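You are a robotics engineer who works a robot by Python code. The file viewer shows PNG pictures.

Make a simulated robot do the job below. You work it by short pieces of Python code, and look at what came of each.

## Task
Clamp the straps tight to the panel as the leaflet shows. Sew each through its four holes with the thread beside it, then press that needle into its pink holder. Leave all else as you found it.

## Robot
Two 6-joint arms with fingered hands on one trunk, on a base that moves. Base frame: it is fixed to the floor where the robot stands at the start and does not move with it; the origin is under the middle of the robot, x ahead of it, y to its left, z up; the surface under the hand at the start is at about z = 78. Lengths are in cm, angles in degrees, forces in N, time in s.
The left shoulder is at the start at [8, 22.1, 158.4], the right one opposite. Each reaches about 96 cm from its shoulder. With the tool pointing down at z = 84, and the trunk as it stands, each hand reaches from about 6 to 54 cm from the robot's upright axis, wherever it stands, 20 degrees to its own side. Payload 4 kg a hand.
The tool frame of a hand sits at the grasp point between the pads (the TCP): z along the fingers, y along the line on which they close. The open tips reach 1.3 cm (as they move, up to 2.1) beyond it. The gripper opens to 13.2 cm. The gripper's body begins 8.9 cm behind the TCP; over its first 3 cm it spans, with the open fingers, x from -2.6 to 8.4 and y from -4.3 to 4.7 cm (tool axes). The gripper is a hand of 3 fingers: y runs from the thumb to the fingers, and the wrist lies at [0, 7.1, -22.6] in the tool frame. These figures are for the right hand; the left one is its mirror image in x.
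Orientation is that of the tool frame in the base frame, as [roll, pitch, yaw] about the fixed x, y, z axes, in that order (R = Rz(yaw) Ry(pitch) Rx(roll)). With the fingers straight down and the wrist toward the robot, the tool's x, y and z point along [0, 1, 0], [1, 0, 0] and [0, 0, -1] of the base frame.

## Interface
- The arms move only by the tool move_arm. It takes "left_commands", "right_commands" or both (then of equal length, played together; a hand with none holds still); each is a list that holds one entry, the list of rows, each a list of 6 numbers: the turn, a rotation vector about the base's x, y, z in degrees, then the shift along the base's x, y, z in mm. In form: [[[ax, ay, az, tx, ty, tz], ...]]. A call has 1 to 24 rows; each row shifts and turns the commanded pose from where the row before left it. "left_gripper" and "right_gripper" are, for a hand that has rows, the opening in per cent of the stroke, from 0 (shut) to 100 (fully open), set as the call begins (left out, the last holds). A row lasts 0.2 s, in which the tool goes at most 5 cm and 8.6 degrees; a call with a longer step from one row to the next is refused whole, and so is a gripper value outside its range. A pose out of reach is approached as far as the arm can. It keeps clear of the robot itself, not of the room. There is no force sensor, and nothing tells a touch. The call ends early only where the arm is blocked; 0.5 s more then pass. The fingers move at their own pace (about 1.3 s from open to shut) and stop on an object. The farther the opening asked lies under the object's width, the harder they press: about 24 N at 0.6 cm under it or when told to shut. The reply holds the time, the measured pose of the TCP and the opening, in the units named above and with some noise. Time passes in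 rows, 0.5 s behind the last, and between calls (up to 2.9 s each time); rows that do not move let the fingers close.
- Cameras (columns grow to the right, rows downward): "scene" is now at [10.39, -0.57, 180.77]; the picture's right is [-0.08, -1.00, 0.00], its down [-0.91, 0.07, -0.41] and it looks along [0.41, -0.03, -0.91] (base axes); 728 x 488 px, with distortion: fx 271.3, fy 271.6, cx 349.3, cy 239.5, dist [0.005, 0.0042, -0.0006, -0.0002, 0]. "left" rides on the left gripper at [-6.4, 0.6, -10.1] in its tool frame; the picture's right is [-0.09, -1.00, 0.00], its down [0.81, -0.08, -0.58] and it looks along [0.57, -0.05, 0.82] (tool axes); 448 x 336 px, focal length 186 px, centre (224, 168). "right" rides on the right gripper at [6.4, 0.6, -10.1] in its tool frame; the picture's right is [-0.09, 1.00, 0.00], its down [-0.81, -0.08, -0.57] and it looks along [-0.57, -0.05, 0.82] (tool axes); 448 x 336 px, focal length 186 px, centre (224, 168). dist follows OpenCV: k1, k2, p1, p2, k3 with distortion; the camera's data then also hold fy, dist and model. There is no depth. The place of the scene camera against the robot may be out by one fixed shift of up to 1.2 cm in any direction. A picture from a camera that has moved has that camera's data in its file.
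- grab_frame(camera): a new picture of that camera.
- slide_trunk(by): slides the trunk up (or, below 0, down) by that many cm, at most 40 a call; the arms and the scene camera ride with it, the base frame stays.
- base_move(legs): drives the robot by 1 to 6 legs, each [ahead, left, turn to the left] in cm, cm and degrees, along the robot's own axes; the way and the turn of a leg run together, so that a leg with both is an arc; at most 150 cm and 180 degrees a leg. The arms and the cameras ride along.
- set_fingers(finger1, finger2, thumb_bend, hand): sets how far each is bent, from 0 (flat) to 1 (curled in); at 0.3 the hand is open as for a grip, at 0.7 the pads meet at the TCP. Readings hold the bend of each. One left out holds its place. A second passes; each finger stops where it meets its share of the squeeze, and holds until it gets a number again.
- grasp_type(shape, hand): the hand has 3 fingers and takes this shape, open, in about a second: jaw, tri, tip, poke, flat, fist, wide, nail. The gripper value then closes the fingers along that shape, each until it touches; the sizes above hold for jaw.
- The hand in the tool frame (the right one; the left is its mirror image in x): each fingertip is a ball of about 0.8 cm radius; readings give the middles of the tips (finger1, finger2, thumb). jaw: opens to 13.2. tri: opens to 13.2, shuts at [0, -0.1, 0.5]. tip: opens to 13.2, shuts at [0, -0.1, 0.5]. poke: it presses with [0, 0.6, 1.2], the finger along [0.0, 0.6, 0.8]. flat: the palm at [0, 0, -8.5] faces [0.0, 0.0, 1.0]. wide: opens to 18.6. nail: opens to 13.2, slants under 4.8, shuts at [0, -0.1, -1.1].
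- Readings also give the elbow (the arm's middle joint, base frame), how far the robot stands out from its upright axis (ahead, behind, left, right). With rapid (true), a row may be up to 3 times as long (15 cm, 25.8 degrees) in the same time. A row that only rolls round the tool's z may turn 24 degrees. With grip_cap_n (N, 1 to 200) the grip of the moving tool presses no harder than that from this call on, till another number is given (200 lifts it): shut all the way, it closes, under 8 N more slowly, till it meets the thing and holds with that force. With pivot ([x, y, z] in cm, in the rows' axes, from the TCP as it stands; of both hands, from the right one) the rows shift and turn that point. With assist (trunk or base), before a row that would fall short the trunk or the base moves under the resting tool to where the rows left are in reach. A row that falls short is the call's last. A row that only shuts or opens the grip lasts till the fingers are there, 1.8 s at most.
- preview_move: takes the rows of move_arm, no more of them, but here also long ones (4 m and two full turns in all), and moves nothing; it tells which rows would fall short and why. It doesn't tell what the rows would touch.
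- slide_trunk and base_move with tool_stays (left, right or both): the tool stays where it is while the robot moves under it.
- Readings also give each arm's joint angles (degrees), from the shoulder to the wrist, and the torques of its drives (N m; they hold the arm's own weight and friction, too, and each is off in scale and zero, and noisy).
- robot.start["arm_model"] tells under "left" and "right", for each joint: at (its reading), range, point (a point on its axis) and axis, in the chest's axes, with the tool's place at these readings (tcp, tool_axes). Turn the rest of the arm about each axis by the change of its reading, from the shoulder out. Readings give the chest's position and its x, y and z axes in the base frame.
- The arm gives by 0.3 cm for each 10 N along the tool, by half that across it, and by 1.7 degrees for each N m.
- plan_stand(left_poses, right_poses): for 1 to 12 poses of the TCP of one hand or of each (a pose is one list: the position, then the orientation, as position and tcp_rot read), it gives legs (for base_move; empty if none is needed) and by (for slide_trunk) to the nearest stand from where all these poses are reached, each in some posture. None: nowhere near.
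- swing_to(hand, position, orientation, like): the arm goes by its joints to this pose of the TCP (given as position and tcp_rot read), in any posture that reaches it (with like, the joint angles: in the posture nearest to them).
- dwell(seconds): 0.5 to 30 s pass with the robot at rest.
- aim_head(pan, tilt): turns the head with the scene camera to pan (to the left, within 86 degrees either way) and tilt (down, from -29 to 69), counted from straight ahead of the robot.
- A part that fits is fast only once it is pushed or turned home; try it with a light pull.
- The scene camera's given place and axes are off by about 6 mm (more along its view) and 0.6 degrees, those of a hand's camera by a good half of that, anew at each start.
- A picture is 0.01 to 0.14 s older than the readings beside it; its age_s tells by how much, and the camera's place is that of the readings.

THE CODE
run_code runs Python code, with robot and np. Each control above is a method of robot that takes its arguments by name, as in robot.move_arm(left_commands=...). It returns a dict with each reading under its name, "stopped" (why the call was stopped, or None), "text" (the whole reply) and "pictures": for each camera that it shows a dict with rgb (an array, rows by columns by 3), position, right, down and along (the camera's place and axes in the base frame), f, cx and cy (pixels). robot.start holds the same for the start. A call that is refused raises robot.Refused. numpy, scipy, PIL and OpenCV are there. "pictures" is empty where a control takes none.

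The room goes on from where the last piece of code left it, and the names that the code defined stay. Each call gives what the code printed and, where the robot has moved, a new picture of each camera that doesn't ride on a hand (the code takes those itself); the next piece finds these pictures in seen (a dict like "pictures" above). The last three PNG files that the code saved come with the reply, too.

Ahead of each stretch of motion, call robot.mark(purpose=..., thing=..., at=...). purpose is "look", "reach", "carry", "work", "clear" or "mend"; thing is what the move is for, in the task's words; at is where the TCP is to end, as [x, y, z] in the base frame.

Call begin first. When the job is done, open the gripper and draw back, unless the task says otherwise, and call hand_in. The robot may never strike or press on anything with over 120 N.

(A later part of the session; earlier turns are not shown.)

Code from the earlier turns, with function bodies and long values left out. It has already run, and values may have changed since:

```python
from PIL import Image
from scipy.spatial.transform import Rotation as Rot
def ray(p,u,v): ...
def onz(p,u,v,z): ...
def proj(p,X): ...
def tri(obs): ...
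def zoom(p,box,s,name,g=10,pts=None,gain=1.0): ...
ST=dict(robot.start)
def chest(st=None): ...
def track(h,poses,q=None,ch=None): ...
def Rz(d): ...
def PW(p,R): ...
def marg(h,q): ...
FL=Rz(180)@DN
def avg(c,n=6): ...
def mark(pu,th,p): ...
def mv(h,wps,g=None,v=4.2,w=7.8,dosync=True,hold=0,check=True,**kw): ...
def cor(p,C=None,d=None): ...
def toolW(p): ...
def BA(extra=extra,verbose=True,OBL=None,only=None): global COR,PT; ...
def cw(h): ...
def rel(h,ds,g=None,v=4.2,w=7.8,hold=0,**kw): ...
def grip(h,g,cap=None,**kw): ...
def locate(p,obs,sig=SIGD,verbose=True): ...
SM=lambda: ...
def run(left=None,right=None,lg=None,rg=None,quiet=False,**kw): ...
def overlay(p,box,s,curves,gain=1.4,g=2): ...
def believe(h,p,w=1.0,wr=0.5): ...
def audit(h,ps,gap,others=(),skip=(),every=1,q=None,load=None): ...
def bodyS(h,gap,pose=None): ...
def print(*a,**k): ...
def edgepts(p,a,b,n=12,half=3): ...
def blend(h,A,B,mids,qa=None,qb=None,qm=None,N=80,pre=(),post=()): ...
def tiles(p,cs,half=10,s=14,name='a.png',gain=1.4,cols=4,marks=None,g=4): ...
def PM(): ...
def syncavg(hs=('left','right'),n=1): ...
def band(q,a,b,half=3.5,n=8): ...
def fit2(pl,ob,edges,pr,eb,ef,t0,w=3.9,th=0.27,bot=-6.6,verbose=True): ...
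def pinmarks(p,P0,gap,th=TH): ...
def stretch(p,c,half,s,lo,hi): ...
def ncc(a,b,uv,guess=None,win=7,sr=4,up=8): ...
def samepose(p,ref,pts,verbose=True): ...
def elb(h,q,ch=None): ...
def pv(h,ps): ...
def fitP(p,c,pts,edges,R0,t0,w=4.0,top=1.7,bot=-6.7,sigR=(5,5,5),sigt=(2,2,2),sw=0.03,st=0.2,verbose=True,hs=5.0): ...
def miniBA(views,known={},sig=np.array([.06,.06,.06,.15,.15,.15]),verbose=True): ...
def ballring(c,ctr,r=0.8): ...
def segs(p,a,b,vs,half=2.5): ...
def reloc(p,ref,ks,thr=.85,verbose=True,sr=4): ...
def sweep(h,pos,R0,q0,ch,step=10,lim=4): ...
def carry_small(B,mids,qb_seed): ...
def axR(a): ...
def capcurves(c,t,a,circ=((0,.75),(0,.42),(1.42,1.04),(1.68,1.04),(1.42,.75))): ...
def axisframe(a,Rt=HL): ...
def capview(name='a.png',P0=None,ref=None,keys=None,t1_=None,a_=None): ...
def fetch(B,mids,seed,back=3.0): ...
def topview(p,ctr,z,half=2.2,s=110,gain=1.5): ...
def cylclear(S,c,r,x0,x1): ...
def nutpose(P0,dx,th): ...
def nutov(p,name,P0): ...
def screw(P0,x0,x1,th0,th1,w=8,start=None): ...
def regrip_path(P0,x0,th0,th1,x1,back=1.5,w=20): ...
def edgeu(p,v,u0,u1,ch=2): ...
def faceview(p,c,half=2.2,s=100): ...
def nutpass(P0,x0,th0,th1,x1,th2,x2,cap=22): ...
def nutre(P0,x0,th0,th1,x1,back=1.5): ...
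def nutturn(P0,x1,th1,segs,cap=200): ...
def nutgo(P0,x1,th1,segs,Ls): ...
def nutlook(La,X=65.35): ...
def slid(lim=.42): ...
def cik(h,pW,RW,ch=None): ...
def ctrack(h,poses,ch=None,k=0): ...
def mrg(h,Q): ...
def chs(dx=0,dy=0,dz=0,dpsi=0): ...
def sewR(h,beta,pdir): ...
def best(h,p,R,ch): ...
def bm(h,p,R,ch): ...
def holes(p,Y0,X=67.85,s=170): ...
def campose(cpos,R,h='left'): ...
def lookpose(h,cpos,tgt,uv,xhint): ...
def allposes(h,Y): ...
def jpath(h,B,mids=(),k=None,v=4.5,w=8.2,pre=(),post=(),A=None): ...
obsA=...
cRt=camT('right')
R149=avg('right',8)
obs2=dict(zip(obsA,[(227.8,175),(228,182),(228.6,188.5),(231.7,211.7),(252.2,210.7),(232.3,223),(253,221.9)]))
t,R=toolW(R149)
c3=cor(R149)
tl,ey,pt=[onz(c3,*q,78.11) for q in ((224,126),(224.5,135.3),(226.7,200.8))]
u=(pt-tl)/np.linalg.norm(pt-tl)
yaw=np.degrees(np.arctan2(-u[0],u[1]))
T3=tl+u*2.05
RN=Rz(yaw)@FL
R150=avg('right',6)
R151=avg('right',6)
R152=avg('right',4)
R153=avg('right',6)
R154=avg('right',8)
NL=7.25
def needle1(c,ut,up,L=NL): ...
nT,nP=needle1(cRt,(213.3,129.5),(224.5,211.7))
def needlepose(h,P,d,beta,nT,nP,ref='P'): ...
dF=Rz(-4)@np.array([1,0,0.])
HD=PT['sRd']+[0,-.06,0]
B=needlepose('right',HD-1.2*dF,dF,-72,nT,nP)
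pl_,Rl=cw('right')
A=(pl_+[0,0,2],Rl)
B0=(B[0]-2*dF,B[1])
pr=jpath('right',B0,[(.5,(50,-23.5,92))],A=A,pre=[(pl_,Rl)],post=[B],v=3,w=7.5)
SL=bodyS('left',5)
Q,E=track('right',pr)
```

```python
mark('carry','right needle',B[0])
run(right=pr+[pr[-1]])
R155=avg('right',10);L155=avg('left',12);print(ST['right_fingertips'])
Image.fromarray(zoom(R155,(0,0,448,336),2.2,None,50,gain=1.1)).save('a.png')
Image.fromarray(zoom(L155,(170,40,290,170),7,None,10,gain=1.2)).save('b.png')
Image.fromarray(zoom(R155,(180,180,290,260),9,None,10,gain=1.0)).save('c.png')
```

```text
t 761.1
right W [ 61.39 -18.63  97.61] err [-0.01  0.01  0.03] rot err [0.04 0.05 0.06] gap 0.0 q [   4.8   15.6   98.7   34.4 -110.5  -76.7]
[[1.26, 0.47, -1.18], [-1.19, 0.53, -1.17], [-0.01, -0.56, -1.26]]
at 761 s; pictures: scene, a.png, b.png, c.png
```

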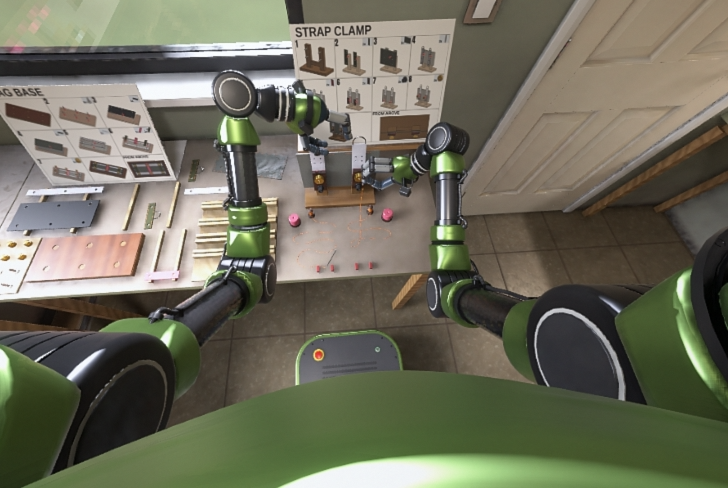

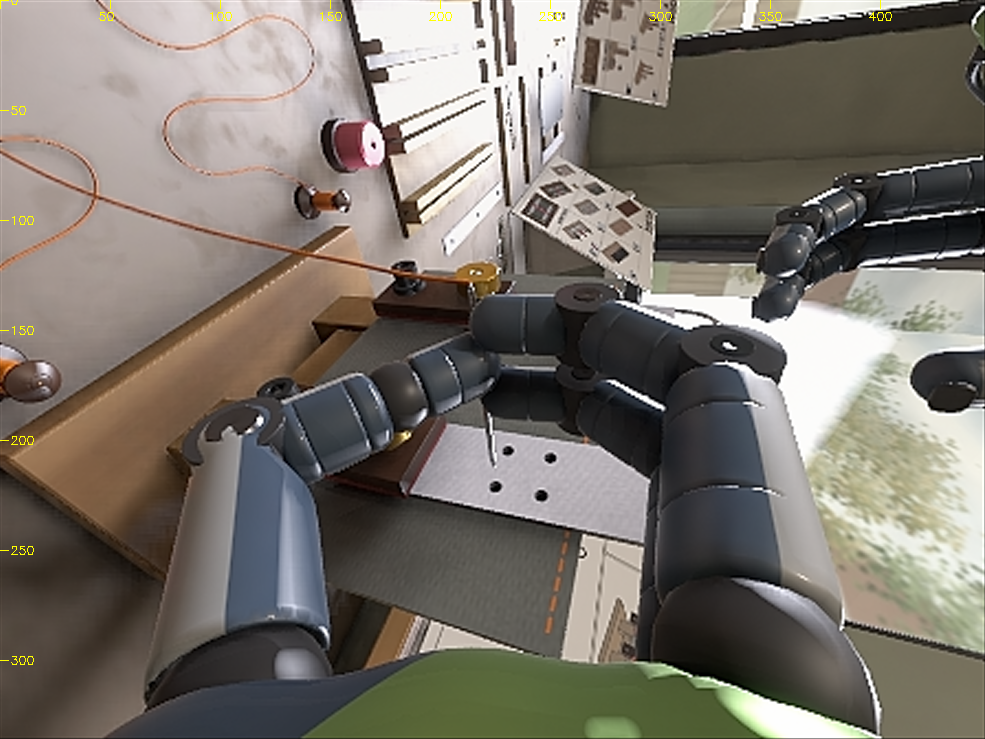

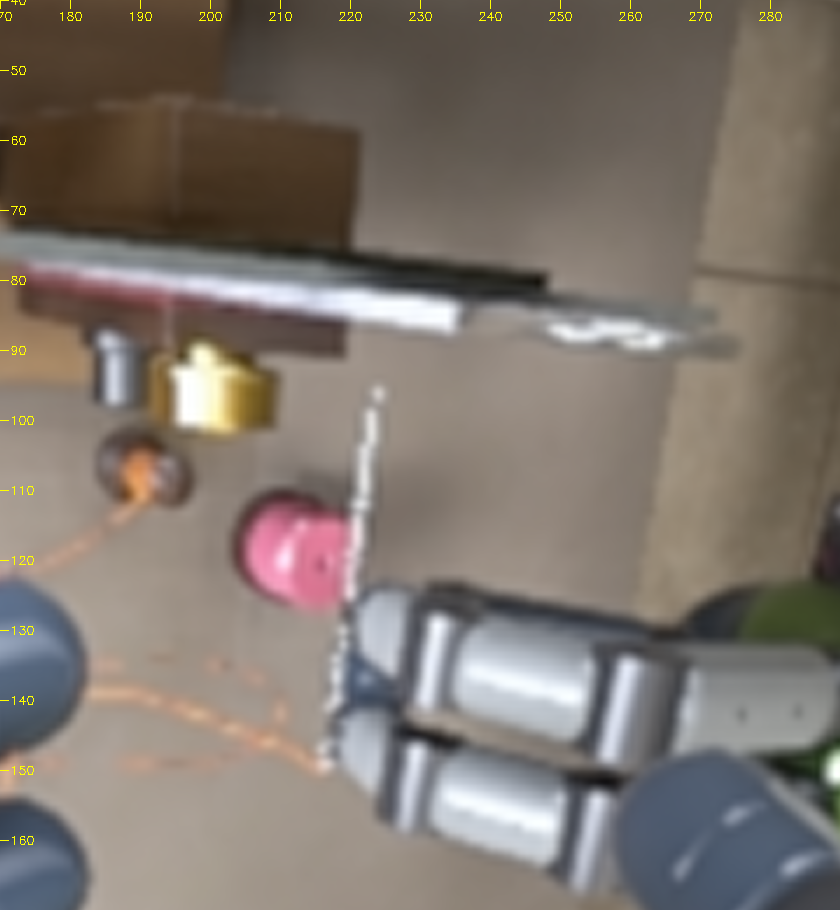

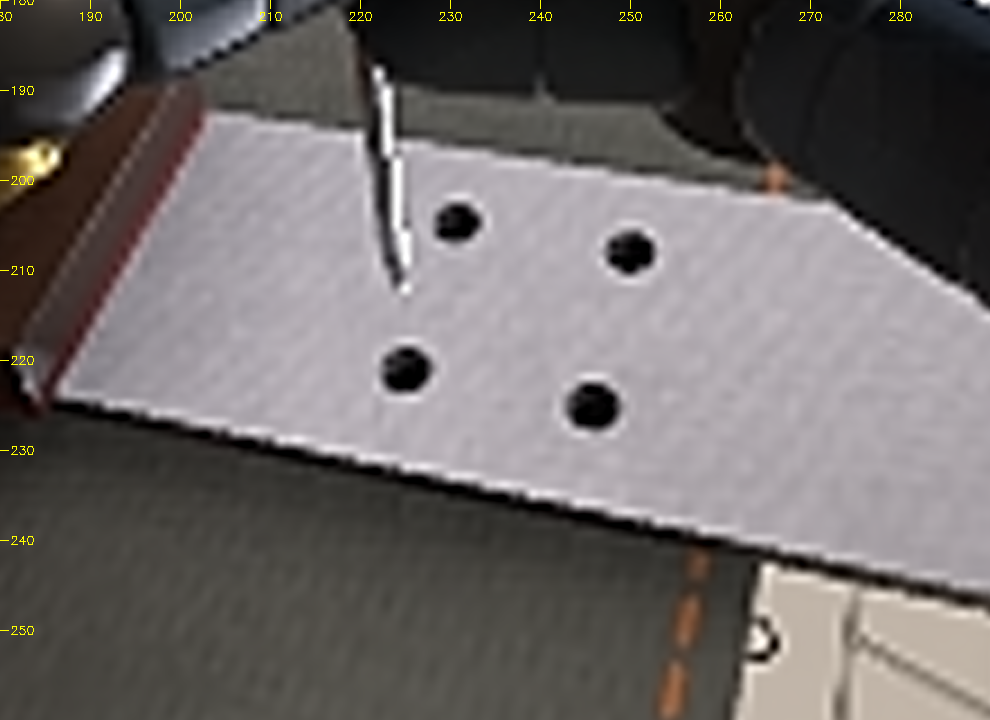

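```python
p=L155;p['d']=np.zeros(6);ks=['RpBL','RpBR','LpBR','JFL','hL','hR','LpFL']
PT['LpBL']=np.array([70.85,-4.72,94.37]);ks+=['LpBL']
uv=proj(cor(p),np.array([PT[k] for k in ks]));print(dict(zip(ks,uv.round(1).tolist())),cor(p)['position'])
tiles(p,uv,half=10,s=14,name='a.png',gain=1.5,cols=4,marks=[(uv,(255,0,0))])
def blob(p,uv,r=4,sg=-1):
    I=np.asarray(p['rgb'],float).mean(2);c=np.array(uv,float)
    for it in range(4):
        u0,v0=np.round(c).astype(int);w=I[v0-r-1:v0+r+2,u0-r-1:u0+r+2];U,V=np.meshgrid(np.arange(u0-r-1,u0+r+2),np.arange(v0-r-1,v0+r+2))
        m=np.hypot(U-c[0],V-c[1])<=r+.3;bg=np.median(w[~m]);wt=np.clip(sg*(w-bg)-.12*abs(bg),0,.7*abs(bg))*m
        c=np.array([(wt*U).sum(),(wt*V).sum()])/wt.sum()
    return c
p=R155;p['d']=np.zeros(6);hs=['sRa','sRb','sRc','sRd'];g=proj(cor(p),np.array([PT[k] for k in hs]));o={k:blob(p,x) for k,x in zip(hs,g)};print(g,o)
locate(p,o);print(toolW(p)[0],cw('right')[0])
```

```text
{'RpBL': [193.5, 54.6], 'RpBR': [220.7, 59.2], 'LpBR': [118.8, 40.7], 'JFL': [55.7, 88.0], 'hL': [31.2, 124.2], 'hR': [215.6, 121.1], 'LpFL': [75.6, 58.6], 'LpBL': [69.6, 32.6]} [ 68.31  -6.14 119.08]
[[250.15 207.91]
 [246.09 224.79]
 [230.99 204.69]
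 [225.52 220.74]] {'sRa': array([250.02, 208.03]), 'sRb': array([245.89, 225.14]), 'sRc': array([230.82, 204.71]), 'sRd': array([225.1 , 221.12])}
locate [-0.    0.03  0.01 -0.   -0.01  0.01] res px [-0.1  0.1 -0.  -0.1 -0.   0.2  0.2 -0.2]
[ 61.37 -18.6   97.63] [ 61.4  -18.64  97.58]
at 761 s; pictures: a.png
```

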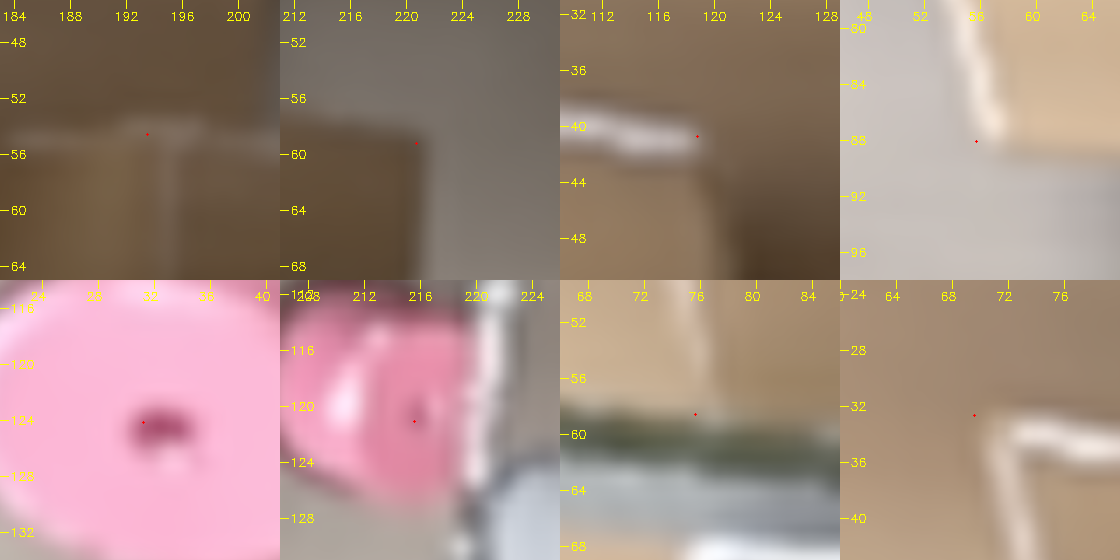

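```python
locate(L155,{'RpBL':(194.7,54.3),'RpBR':(221.5,58.5),'LpBR':(119.2,40.7),'JFL':(56.5,88.7),'hL':(32.5,124.5),'hR':(216,120.8),'LpBL':(70.5,33.5)})
OBS=L155;cO=cor(OBS);c3=cor(R155)
P_,e1=tri([(cO,224.0,94.6),(c3,224.6,212.3)]);T_,e2=tri([(cO,216.2,150.3),(c3,213.3,129.5)]);print(P_,e1,T_,e2,np.linalg.norm(P_-T_),(P_-T_)/np.linalg.norm(P_-T_))
t,R=toolW(R155);print('tool',R.T@(T_-t),R.T@(P_-t))
lines=[np.array([[X,y,z] for y in np.linspace(-20.6,-16.6,12)]) for X,z in ((67.88,104),(68.73,100.6),(66.85,94.4))]+[np.array([[67.88,-16.55,z] for z in np.linspace(94.4,104,20)])]
Image.fromarray(overlay(L155,(190,65,270,155),11,[(proj(cO,l),(255,0,0)) for l in lines]+[(proj(cO,np.array([PT['sRd']])),(0,255,0)),(np.array([(224.0,94.6),(216.2,150.3)]),(0,0,255))],gain=1.2,g=5)).save('b.png')
```

```text
locate [-0.01  0.06 -0.04  0.08 -0.01 -0.21] res px [-0.6  0.1 -0.2  0.5  0.3  0.2  0.1 -0.3 -0.1  0.   0.2  0.1 -0.1 -0.5]
[ 66.62 -19.46  97.52] [[-0.2, 0.1], [0.1, 0.3]] [ 59.26 -18.99  97.55] [[0.2, -0.5], [0.1, -1.3]] 7.373812892285412 [ 1.   -0.06 -0.  ]
tool [ 2.08 -0.24 -0.48] [-5.3  -0.26 -0.44]
at 761 s; pictures: b.png
```

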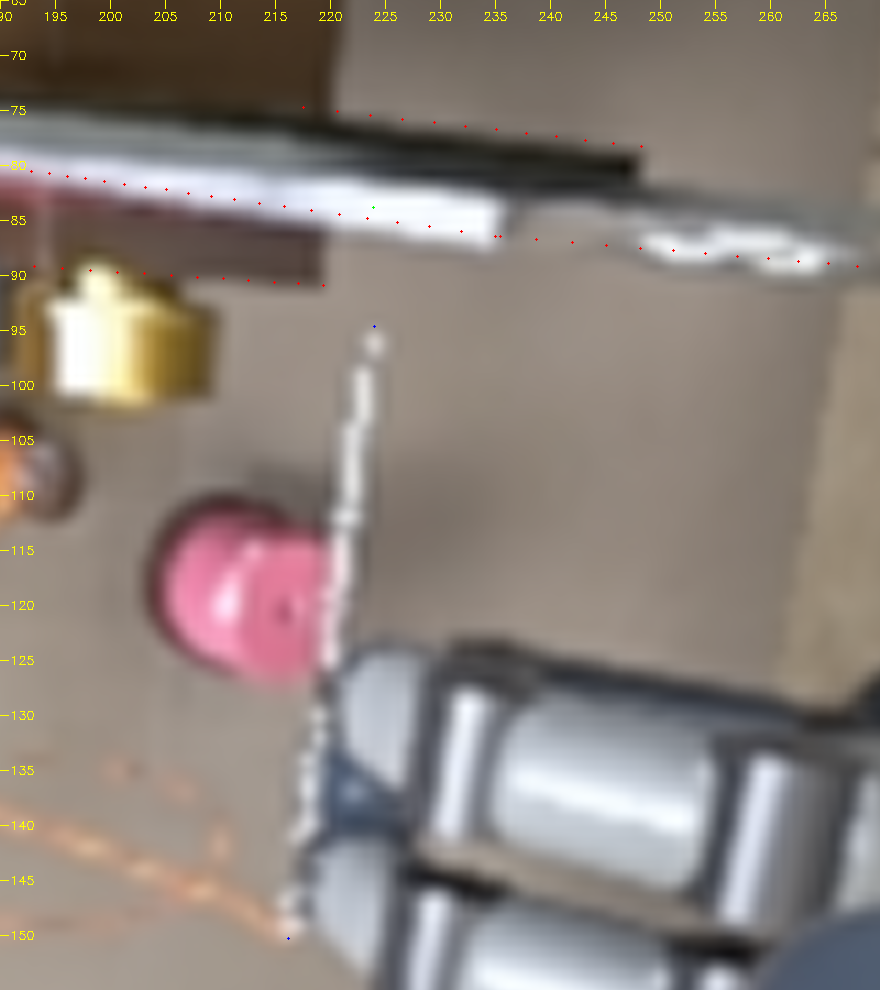

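```python
nT,nP=np.array([2.0,-.25,-.45]),np.array([-5.3,-.26,-.44])
dN=(P_-T_)/np.linalg.norm(P_-T_)
d=HD-0.25*dN-P_;print(d)
mark('work','right needle',cw('right')[0]+d)
rel('right',[d],v=.5,hold=2)
def look2(name='c.png',boxR=(205,190,255,235),boxL=(200,65,250,110),n=8):
    Rr=avg('right',n);Lr=avg('left',n)
    Image.fromarray(np.hstack([zoom(Rr,boxR,600/(boxR[3]-boxR[1]),None,5,gain=1.0),zoom(Lr,boxL,600/(boxL[3]-boxL[1]),None,5,gain=1.2)])).save(name);return Rr,Lr
R156,L156=look2()
```

```text
[ 1.01  0.01 -0.11]
t 762.7
right W [ 62.45 -18.73  97.35] err [ 0.04 -0.11 -0.13] rot err [-0.05 -0.06 -0.03] gap 0.0 q [   4.7   16.9   96.4   34.1 -109.5  -77.2]
at 763 s; pictures: scene, c.png
```

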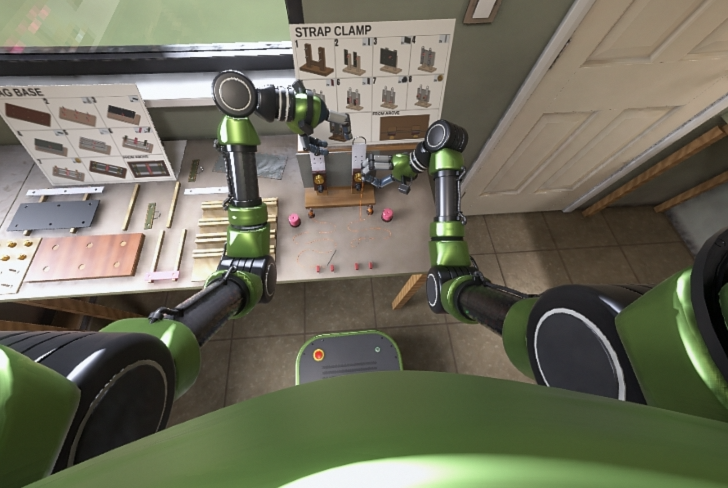

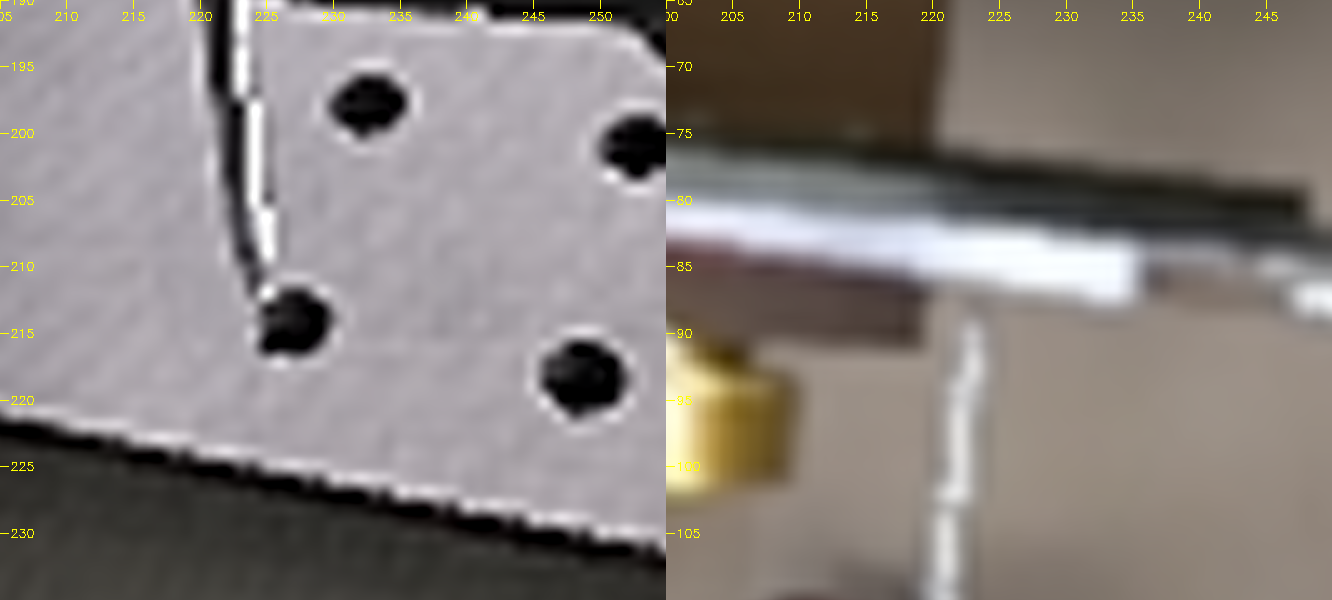

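```python
def lochole(p,hs,verbose=False,r=4):
    p['d']=np.zeros(6)
    for it in range(2):
        g=proj(cor(p),np.array([PT[k] for k in hs]));o={k:blob(p,x,r) for k,x in zip(hs,g)};locate(p,o,verbose=verbose and it==1)
    return toolW(p)
t,R=lochole(R156,['sRa','sRb','sRc']);P_=t+R@nP;print(P_,P_-(HD-.2*dN),tri([(cO,223.2,88),(cor(R156),224.6,212.5)]))
d=(HD-.2*dN)-P_
rel('right',[d*[1,.8,.8]],hold=2)
R157,L157=look2();t,R=lochole(R157,['sRa','sRb','sRc']);P_=t+R@nP;print(P_,P_-(HD-.2*dN))
```

```text
[ 67.64 -19.5   97.25] [-0.04 -0.04 -0.16] (array([ 67.44, -19.53,  97.25]), [[0.6, -0.4], [-0.2, -1.0]])
t 766.5
right W [ 62.36 -18.72  97.44] err [-0.09 -0.12 -0.16] rot err [-0.11 -0.08 -0.01] gap 0.0 q [   4.6   17.    96.6   34.1 -109.7  -77. ]
[ 67.56 -19.47  97.41] [-0.12 -0.01 -0.  ]
at 767 s; pictures: scene, c.png
```

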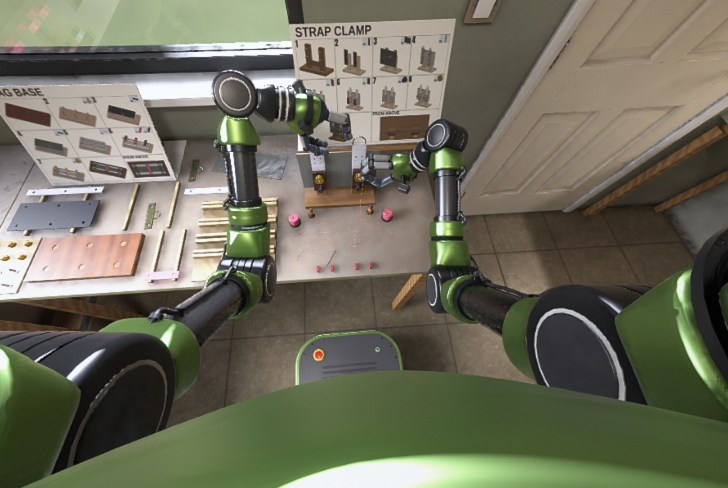

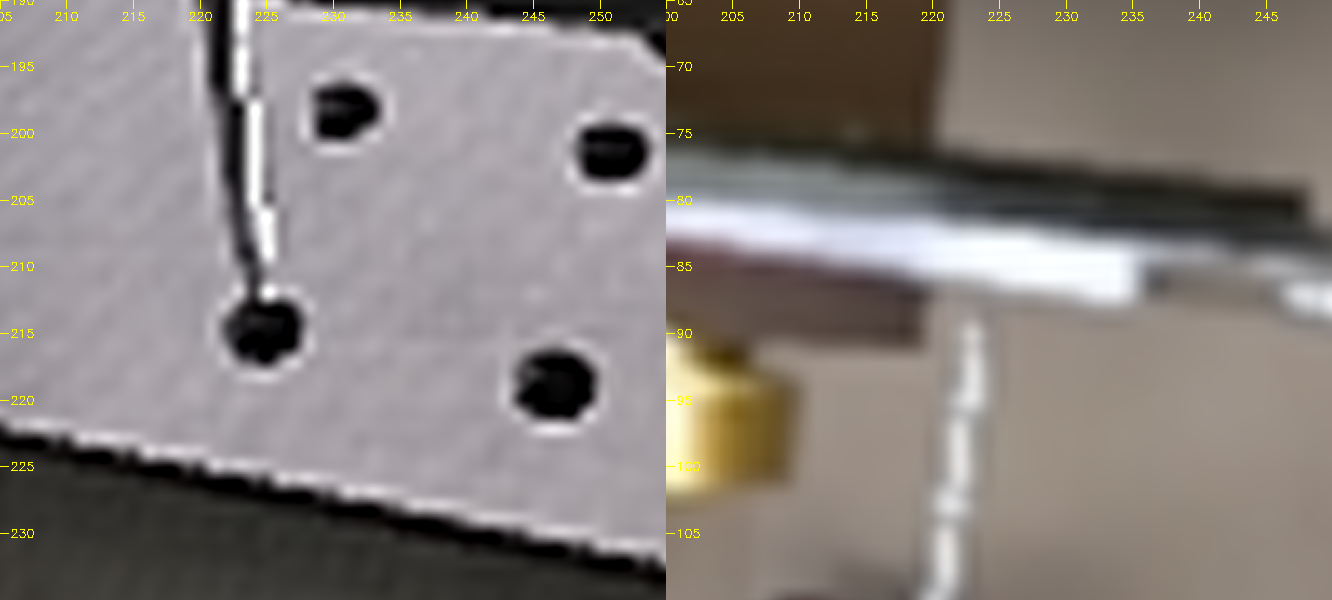

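```python
mark('work','right needle',cw('right')[0]+dN*1.7)
rel('right',[dN*1.7],v=.3,hold=1);print(ST['right_fingertips'],ST['right_joint torques'])
R158,L158=look2(boxR=(190,115,260,225),boxL=(195,55,255,145))
```

```text
t 768.8
right W [ 63.94 -18.84  97.42] err [-0.2  -0.14 -0.18] rot err [-0.05 -0.13  0.22] gap 0.0 q [   4.6   19.5   92.8   34.  -108.8  -77.8]
[[1.26, 0.47, -1.18], [-1.19, 0.53, -1.17], [-0.07, -0.6, -1.27]] [0.16, 14.72, -0.36, 10.79, -0.14, 0.29, 0.38]
at 769 s; pictures: scene, c.png
```

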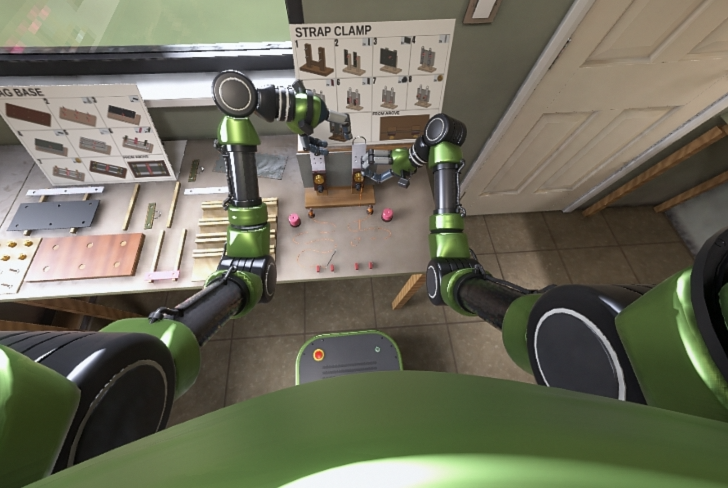

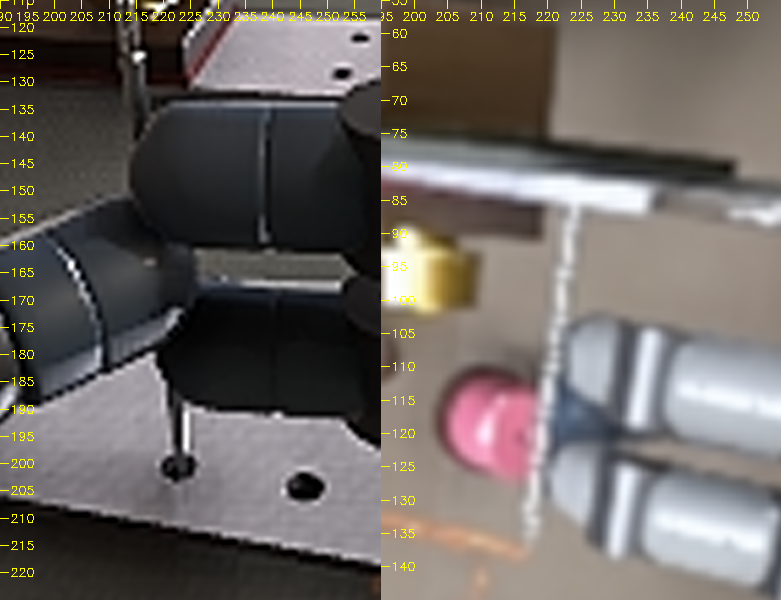

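```python
R159=avg('right',12);L159=avg('left',16)
t,R=lochole(R159,['sRb','sRd'],r=4);c3=cor(R159);print(t)
circ=lambda c,r=.25,X=None:np.array([[c[0] if X is None else X,c[1]+r*np.cos(q),c[2]+r*np.sin(q)] for q in np.linspace(0,6.28,24)])
Image.fromarray(np.hstack([overlay(R159,(210,186,236,210),25,[(proj(c3,circ(PT['sRd'])),(255,0,0))],gain=1.6,g=2),zoom(R159,(200,100,230,145),600/45,None,5,gain=1.5)])).save('a.png')
print(ncc(OBS,L159,[(221,59),(200,97),(186,93),(247,79)]))
Image.fromarray(overlay(L159,(205,70,245,145),13,[(proj(cO,np.array([PT['sRd']+[-x,0,0] for x in range(8)])),(255,0,0))],gain=1.2,g=5)).save('b.png')
```

```text
[ 63.96 -18.76  97.55]
[[220.75  59.25   0.85]
 [200.    97.12   1.  ]
 [186.    93.     1.  ]
 [247.    79.12   0.99]]
at 772 s; pictures: a.png, b.png
```

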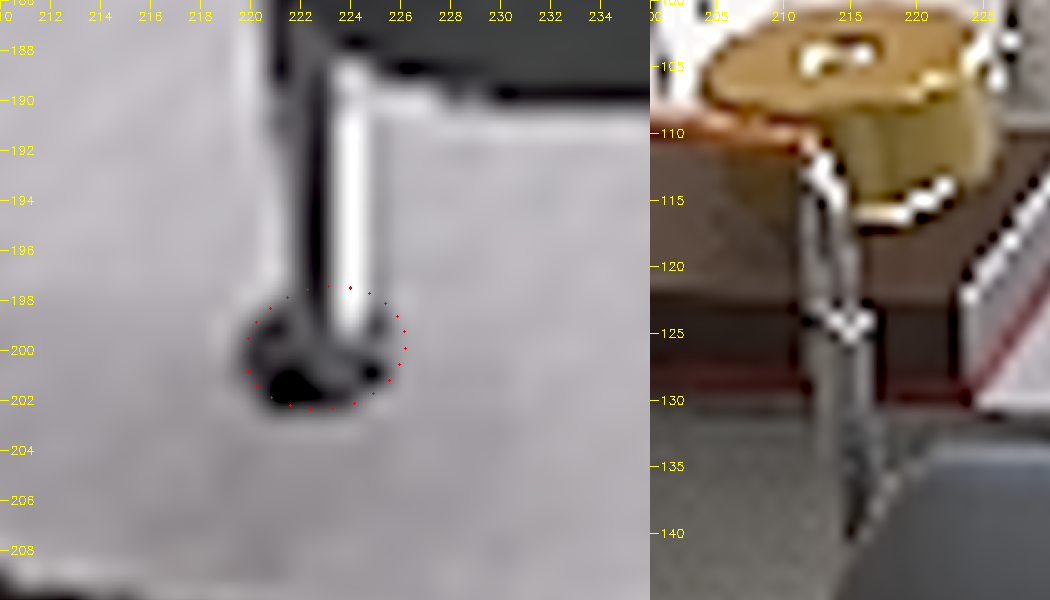

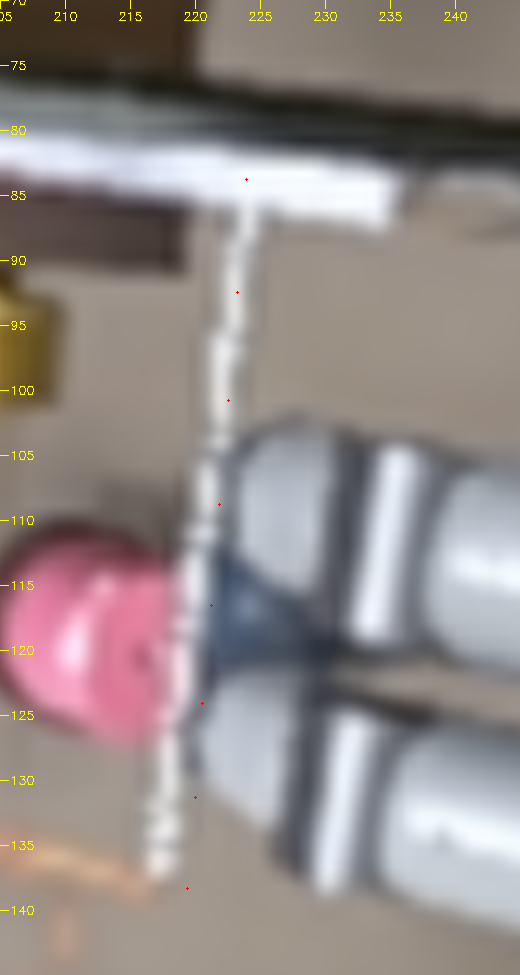

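```python
mark('work','right needle',cw('right')[0]+dN*.4)
pl_,Rl=cw('right')
ps=[PW(pl_+x,Rl) for x in (-dN*.15+[0,-.05,0],-dN*.15+[0,-.13,0],-dN*.15+[0,-.13,0],dN*.05+[0,-.13,0],dN*.25+[0,-.13,0],dN*.45+[0,-.13,0],dN*.45+[0,-.13,0])]
run(right=ps,rg=0,grip_cap_n=11);print(ST['right_fingertips'],ST['right_joint torques'])
R160=avg('right',8);L160=avg('left',12)
def obsview(p,H,box=(205,60,245,145),s=10,xs=range(-8,8)):
    return overlay(p,box,s,[(proj(cO,np.array([H+[x,0,0] for x in xs])),(255,0,0))],gain=1.2,g=5)
Image.fromarray(np.hstack([obsview(L159,PT['sRd']),obsview(L160,PT['sRd']),zoom(R160,(200,95,240,210),850/115,None,5,gain=1.5)[:850]])).save('b.png')
```

```text
t 774.0
right W [ 64.43 -18.78  97.58] err [-0.16  0.08 -0.02] rot err [-0.01 -0.08  0.06] gap 0.0 q [   4.7   20.2   91.8   33.9 -108.6  -78. ]
[[1.13, 0.17, -1.27], [-1.18, 0.47, -1.08], [-0.01, -0.53, -1.25]] [-0.52, 13.6, 0.17, 10.74, -0.01, -0.33, 0.0]
at 774 s; pictures: scene, b.png
```

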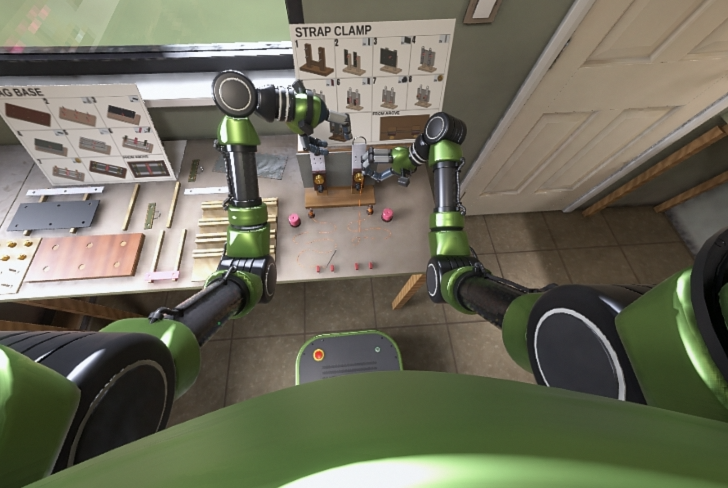

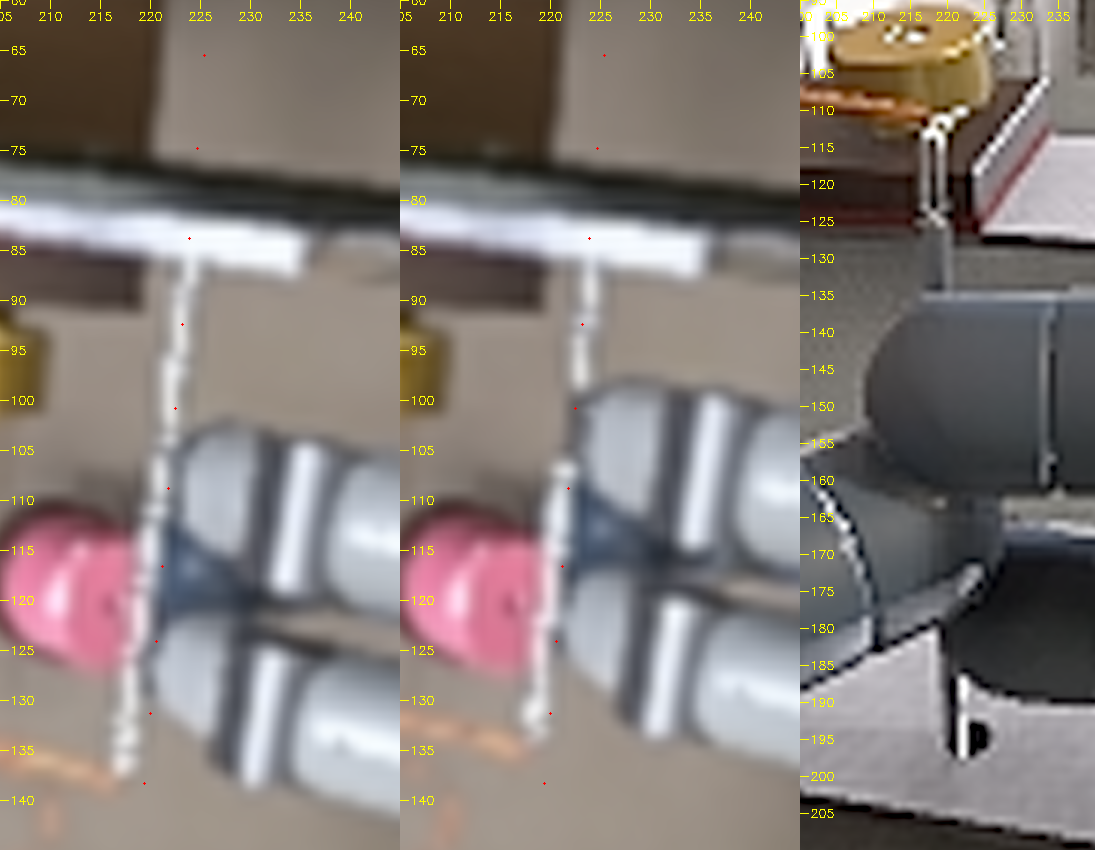

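```python
mark('work','right needle',cw('right')[0]+dN*1.25)
rel('right',[dN*1.25+[0,.03,0]],v=.3,hold=1,g=0,grip_cap_n=6);print(ST['right_fingertips'],ST['right_joint torques'])
R161=avg('right',8);L161=avg('left',12)
Image.fromarray(np.hstack([obsview(L160,PT['sRd']),obsview(L161,PT['sRd']),zoom(R161,(200,95,240,210),850/115,None,5,gain=1.5)[:850]])).save('b.png')
```

```text
t 775.8
right W [ 65.8  -18.89  97.49] err [-0.04  0.02 -0.1 ] rot err [-0.09 -0.07  0.04] gap 0.0 q [   4.7   22.    89.1   33.7 -107.7  -78.5]
[[1.2, 0.09, -1.21], [-1.18, 0.47, -1.08], [-0.01, -0.53, -1.25]] [-0.56, 14.25, 0.11, 10.48, -0.03, -0.37, -0.04]
at 776 s; pictures: scene, b.png
```

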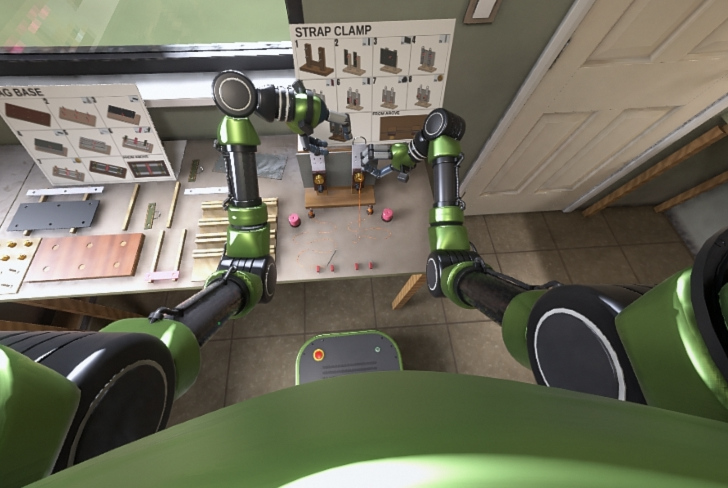

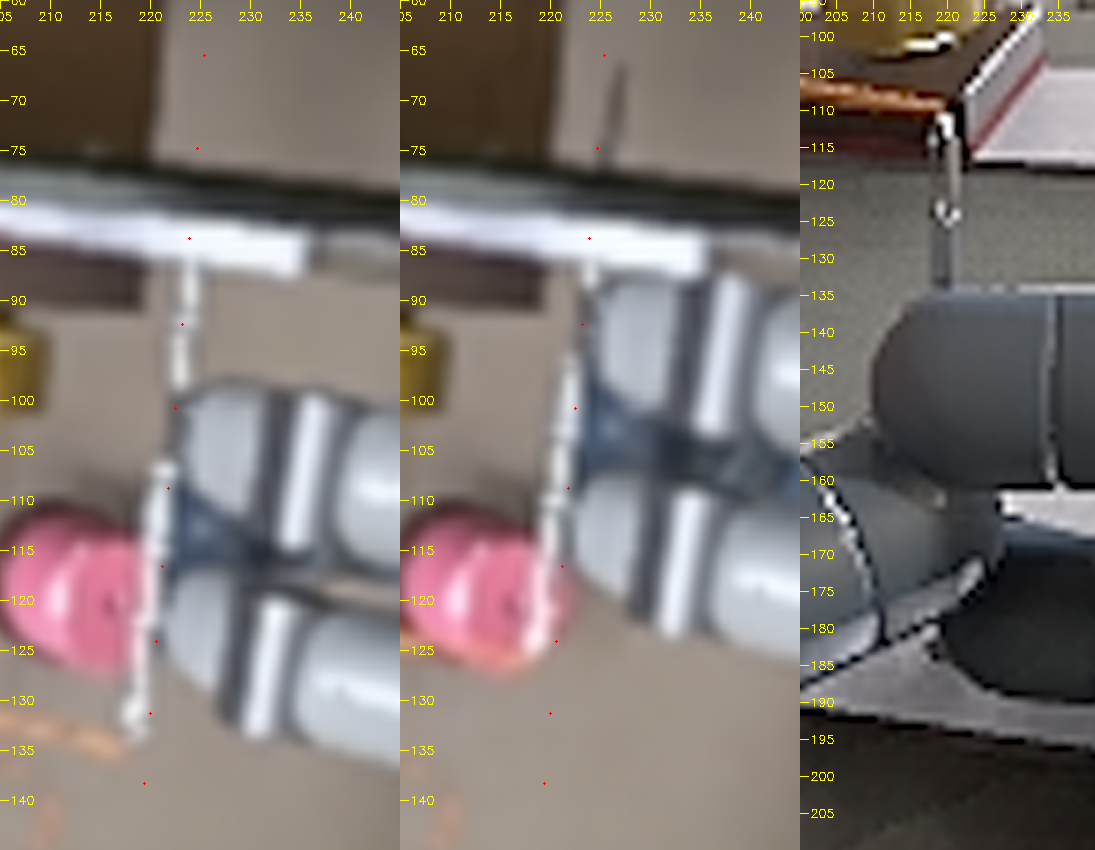

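```python
mark('work','right needle',cw('right')[0]+[-.2,0,0])
rel('right',[(-.1,0,-.1)],g=1.3,hold=2)
R162=avg('right',6);L162=avg('left',8);print(ST['right_fingertips'])
Image.fromarray(np.hstack([obsview(L161,PT['sRd']),obsview(L162,PT['sRd']),zoom(R162,(180,95,250,210),850/115,None,5,gain=1.5)[:850]])).save('b.png')
```

```text
t 777.0
right W [ 65.69 -18.91  97.38] err [-0.04  0.   -0.1 ] rot err [-0.07 -0.06  0.07] gap 1.29 q [   4.7   21.9   89.2   33.7 -107.7  -78.5]
[[1.17, 1.45, -1.09], [-1.25, 1.41, -1.08], [0.06, -1.54, -1.23]]
at 777 s; pictures: scene, b.png
```

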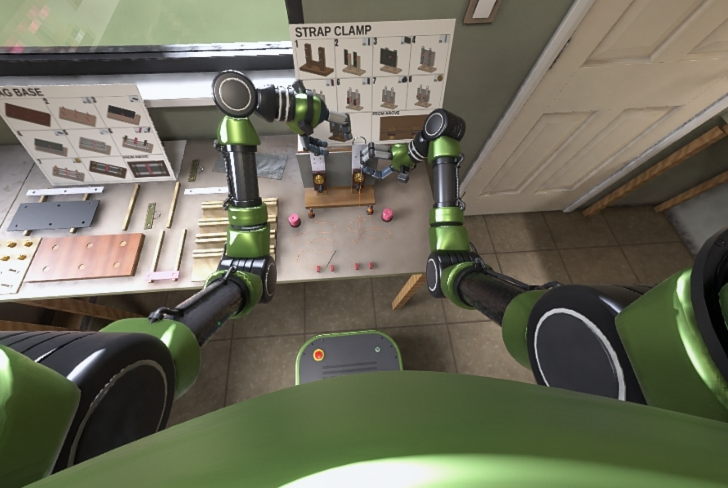

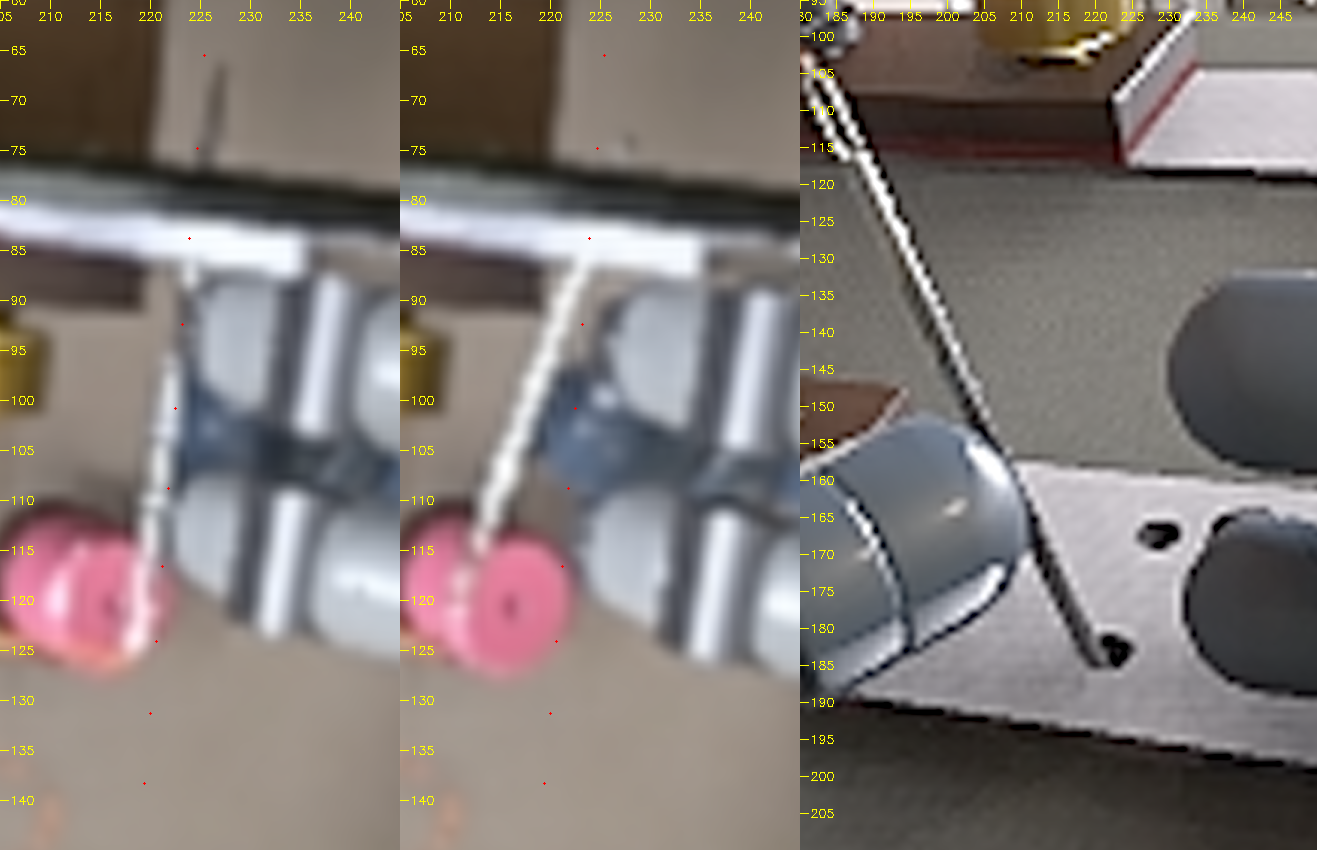

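```python
R163=avg('right',3);L163=avg('left',4)
Image.fromarray(np.hstack([obsview(L163,PT['sRd'],box=(185,60,245,145)),zoom(R163,(140,60,260,210),850/150,None,10,gain=1.5)[:850]])).save('b.png')
Image.fromarray(zoom(R163,(0,0,448,336),2,None,50,gain=1.1)).save('a.png')
```

```text
at 780 s; pictures: b.png, a.png
```

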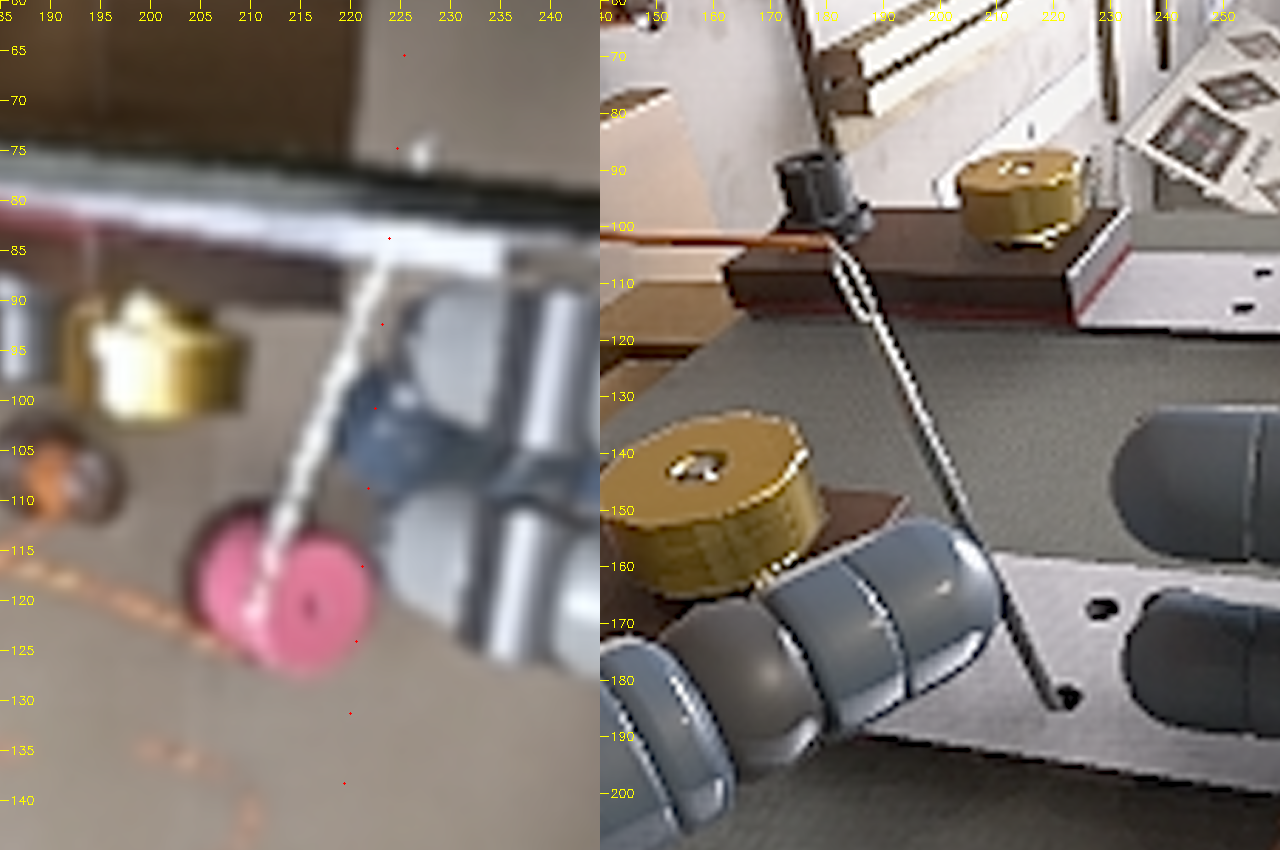

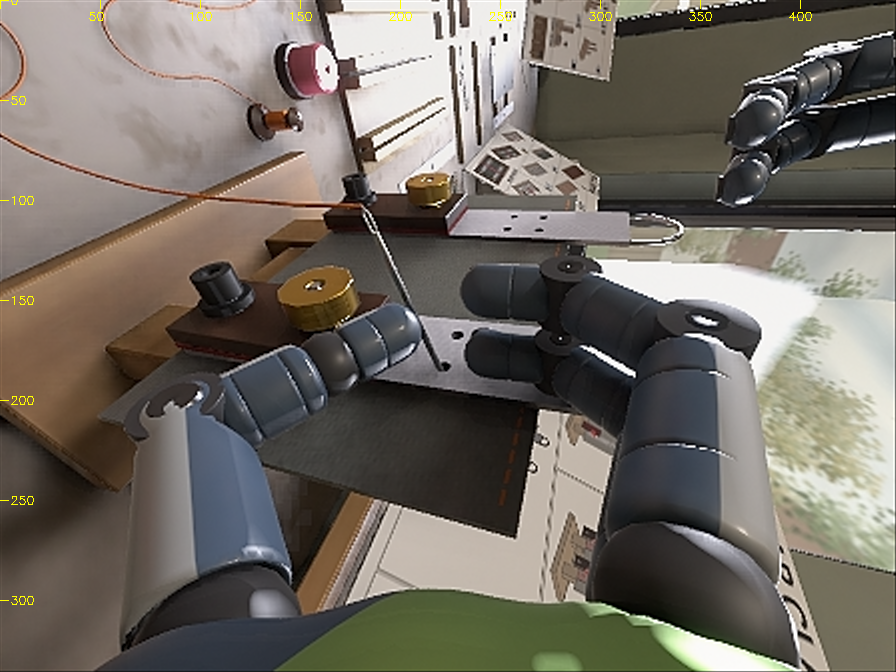

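```python
R164=avg('right',8);L164=avg('left',12)
t,R=lochole(R164,['sRc'],r=3);c3=cor(R164);print(t,cw('right')[0])
Image.fromarray(np.hstack([obsview(L164,PT['sRd'],box=(195,65,245,135),s=12),zoom(R164,(170,95,240,195),8.4,None,10,gain=1.5)])).save('b.png')
T_,e=tri([(cO,209.3,125.5),(c3,180.7,102.7)]);print(T_,e)
def lineisect(cA,a1,a2,cB,b1,b2):
    n1=np.cross(ray(cA,*a1),ray(cA,*a2));n2=np.cross(ray(cB,*b1),ray(cB,*b2));u=np.cross(n1,n2);u/=np.linalg.norm(u)*np.sign(u[0])
    P=np.linalg.solve(np.array([n1,n2,[1,0,0]]),[n1@cA['position'],n2@cB['position'],68.3]);return P,u
P,u=lineisect(cO,(222.3,87),(211.5,117),c3,(187.5,116.5),(219.5,183));print(P,u,np.degrees(np.arcsin(u[2])))
for X in (67.88,68.73): print(P+u*(X-P[0])/u[0])
Pt=T_+u*7.25;print(Pt,proj(cO,Pt))
for s_ in (-1.5,-2,-2.5,-3): q_=P+u*s_;print(s_,R.T@(q_-t))
```

```text
[ 65.7  -18.87  97.46] [ 65.74 -18.91  97.49]
[ 62.24 -18.81  95.34] [[0.1, -0.1], [-0.0, -0.4]]
[ 68.3  -19.51  97.38] [ 0.94 -0.12  0.33] 19.005180206653613
[ 67.88 -19.46  97.23]
[ 68.73 -19.57  97.53]
[ 69.03 -19.7   97.7 ] [228.1   73.74]
-1.5 [-1.23 -0.66 -0.18]
-2 [-0.75 -0.8  -0.1 ]
-2.5 [-0.28 -0.95 -0.02]
-3 [ 0.19 -1.1   0.06]
at 783 s; pictures: b.png
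```

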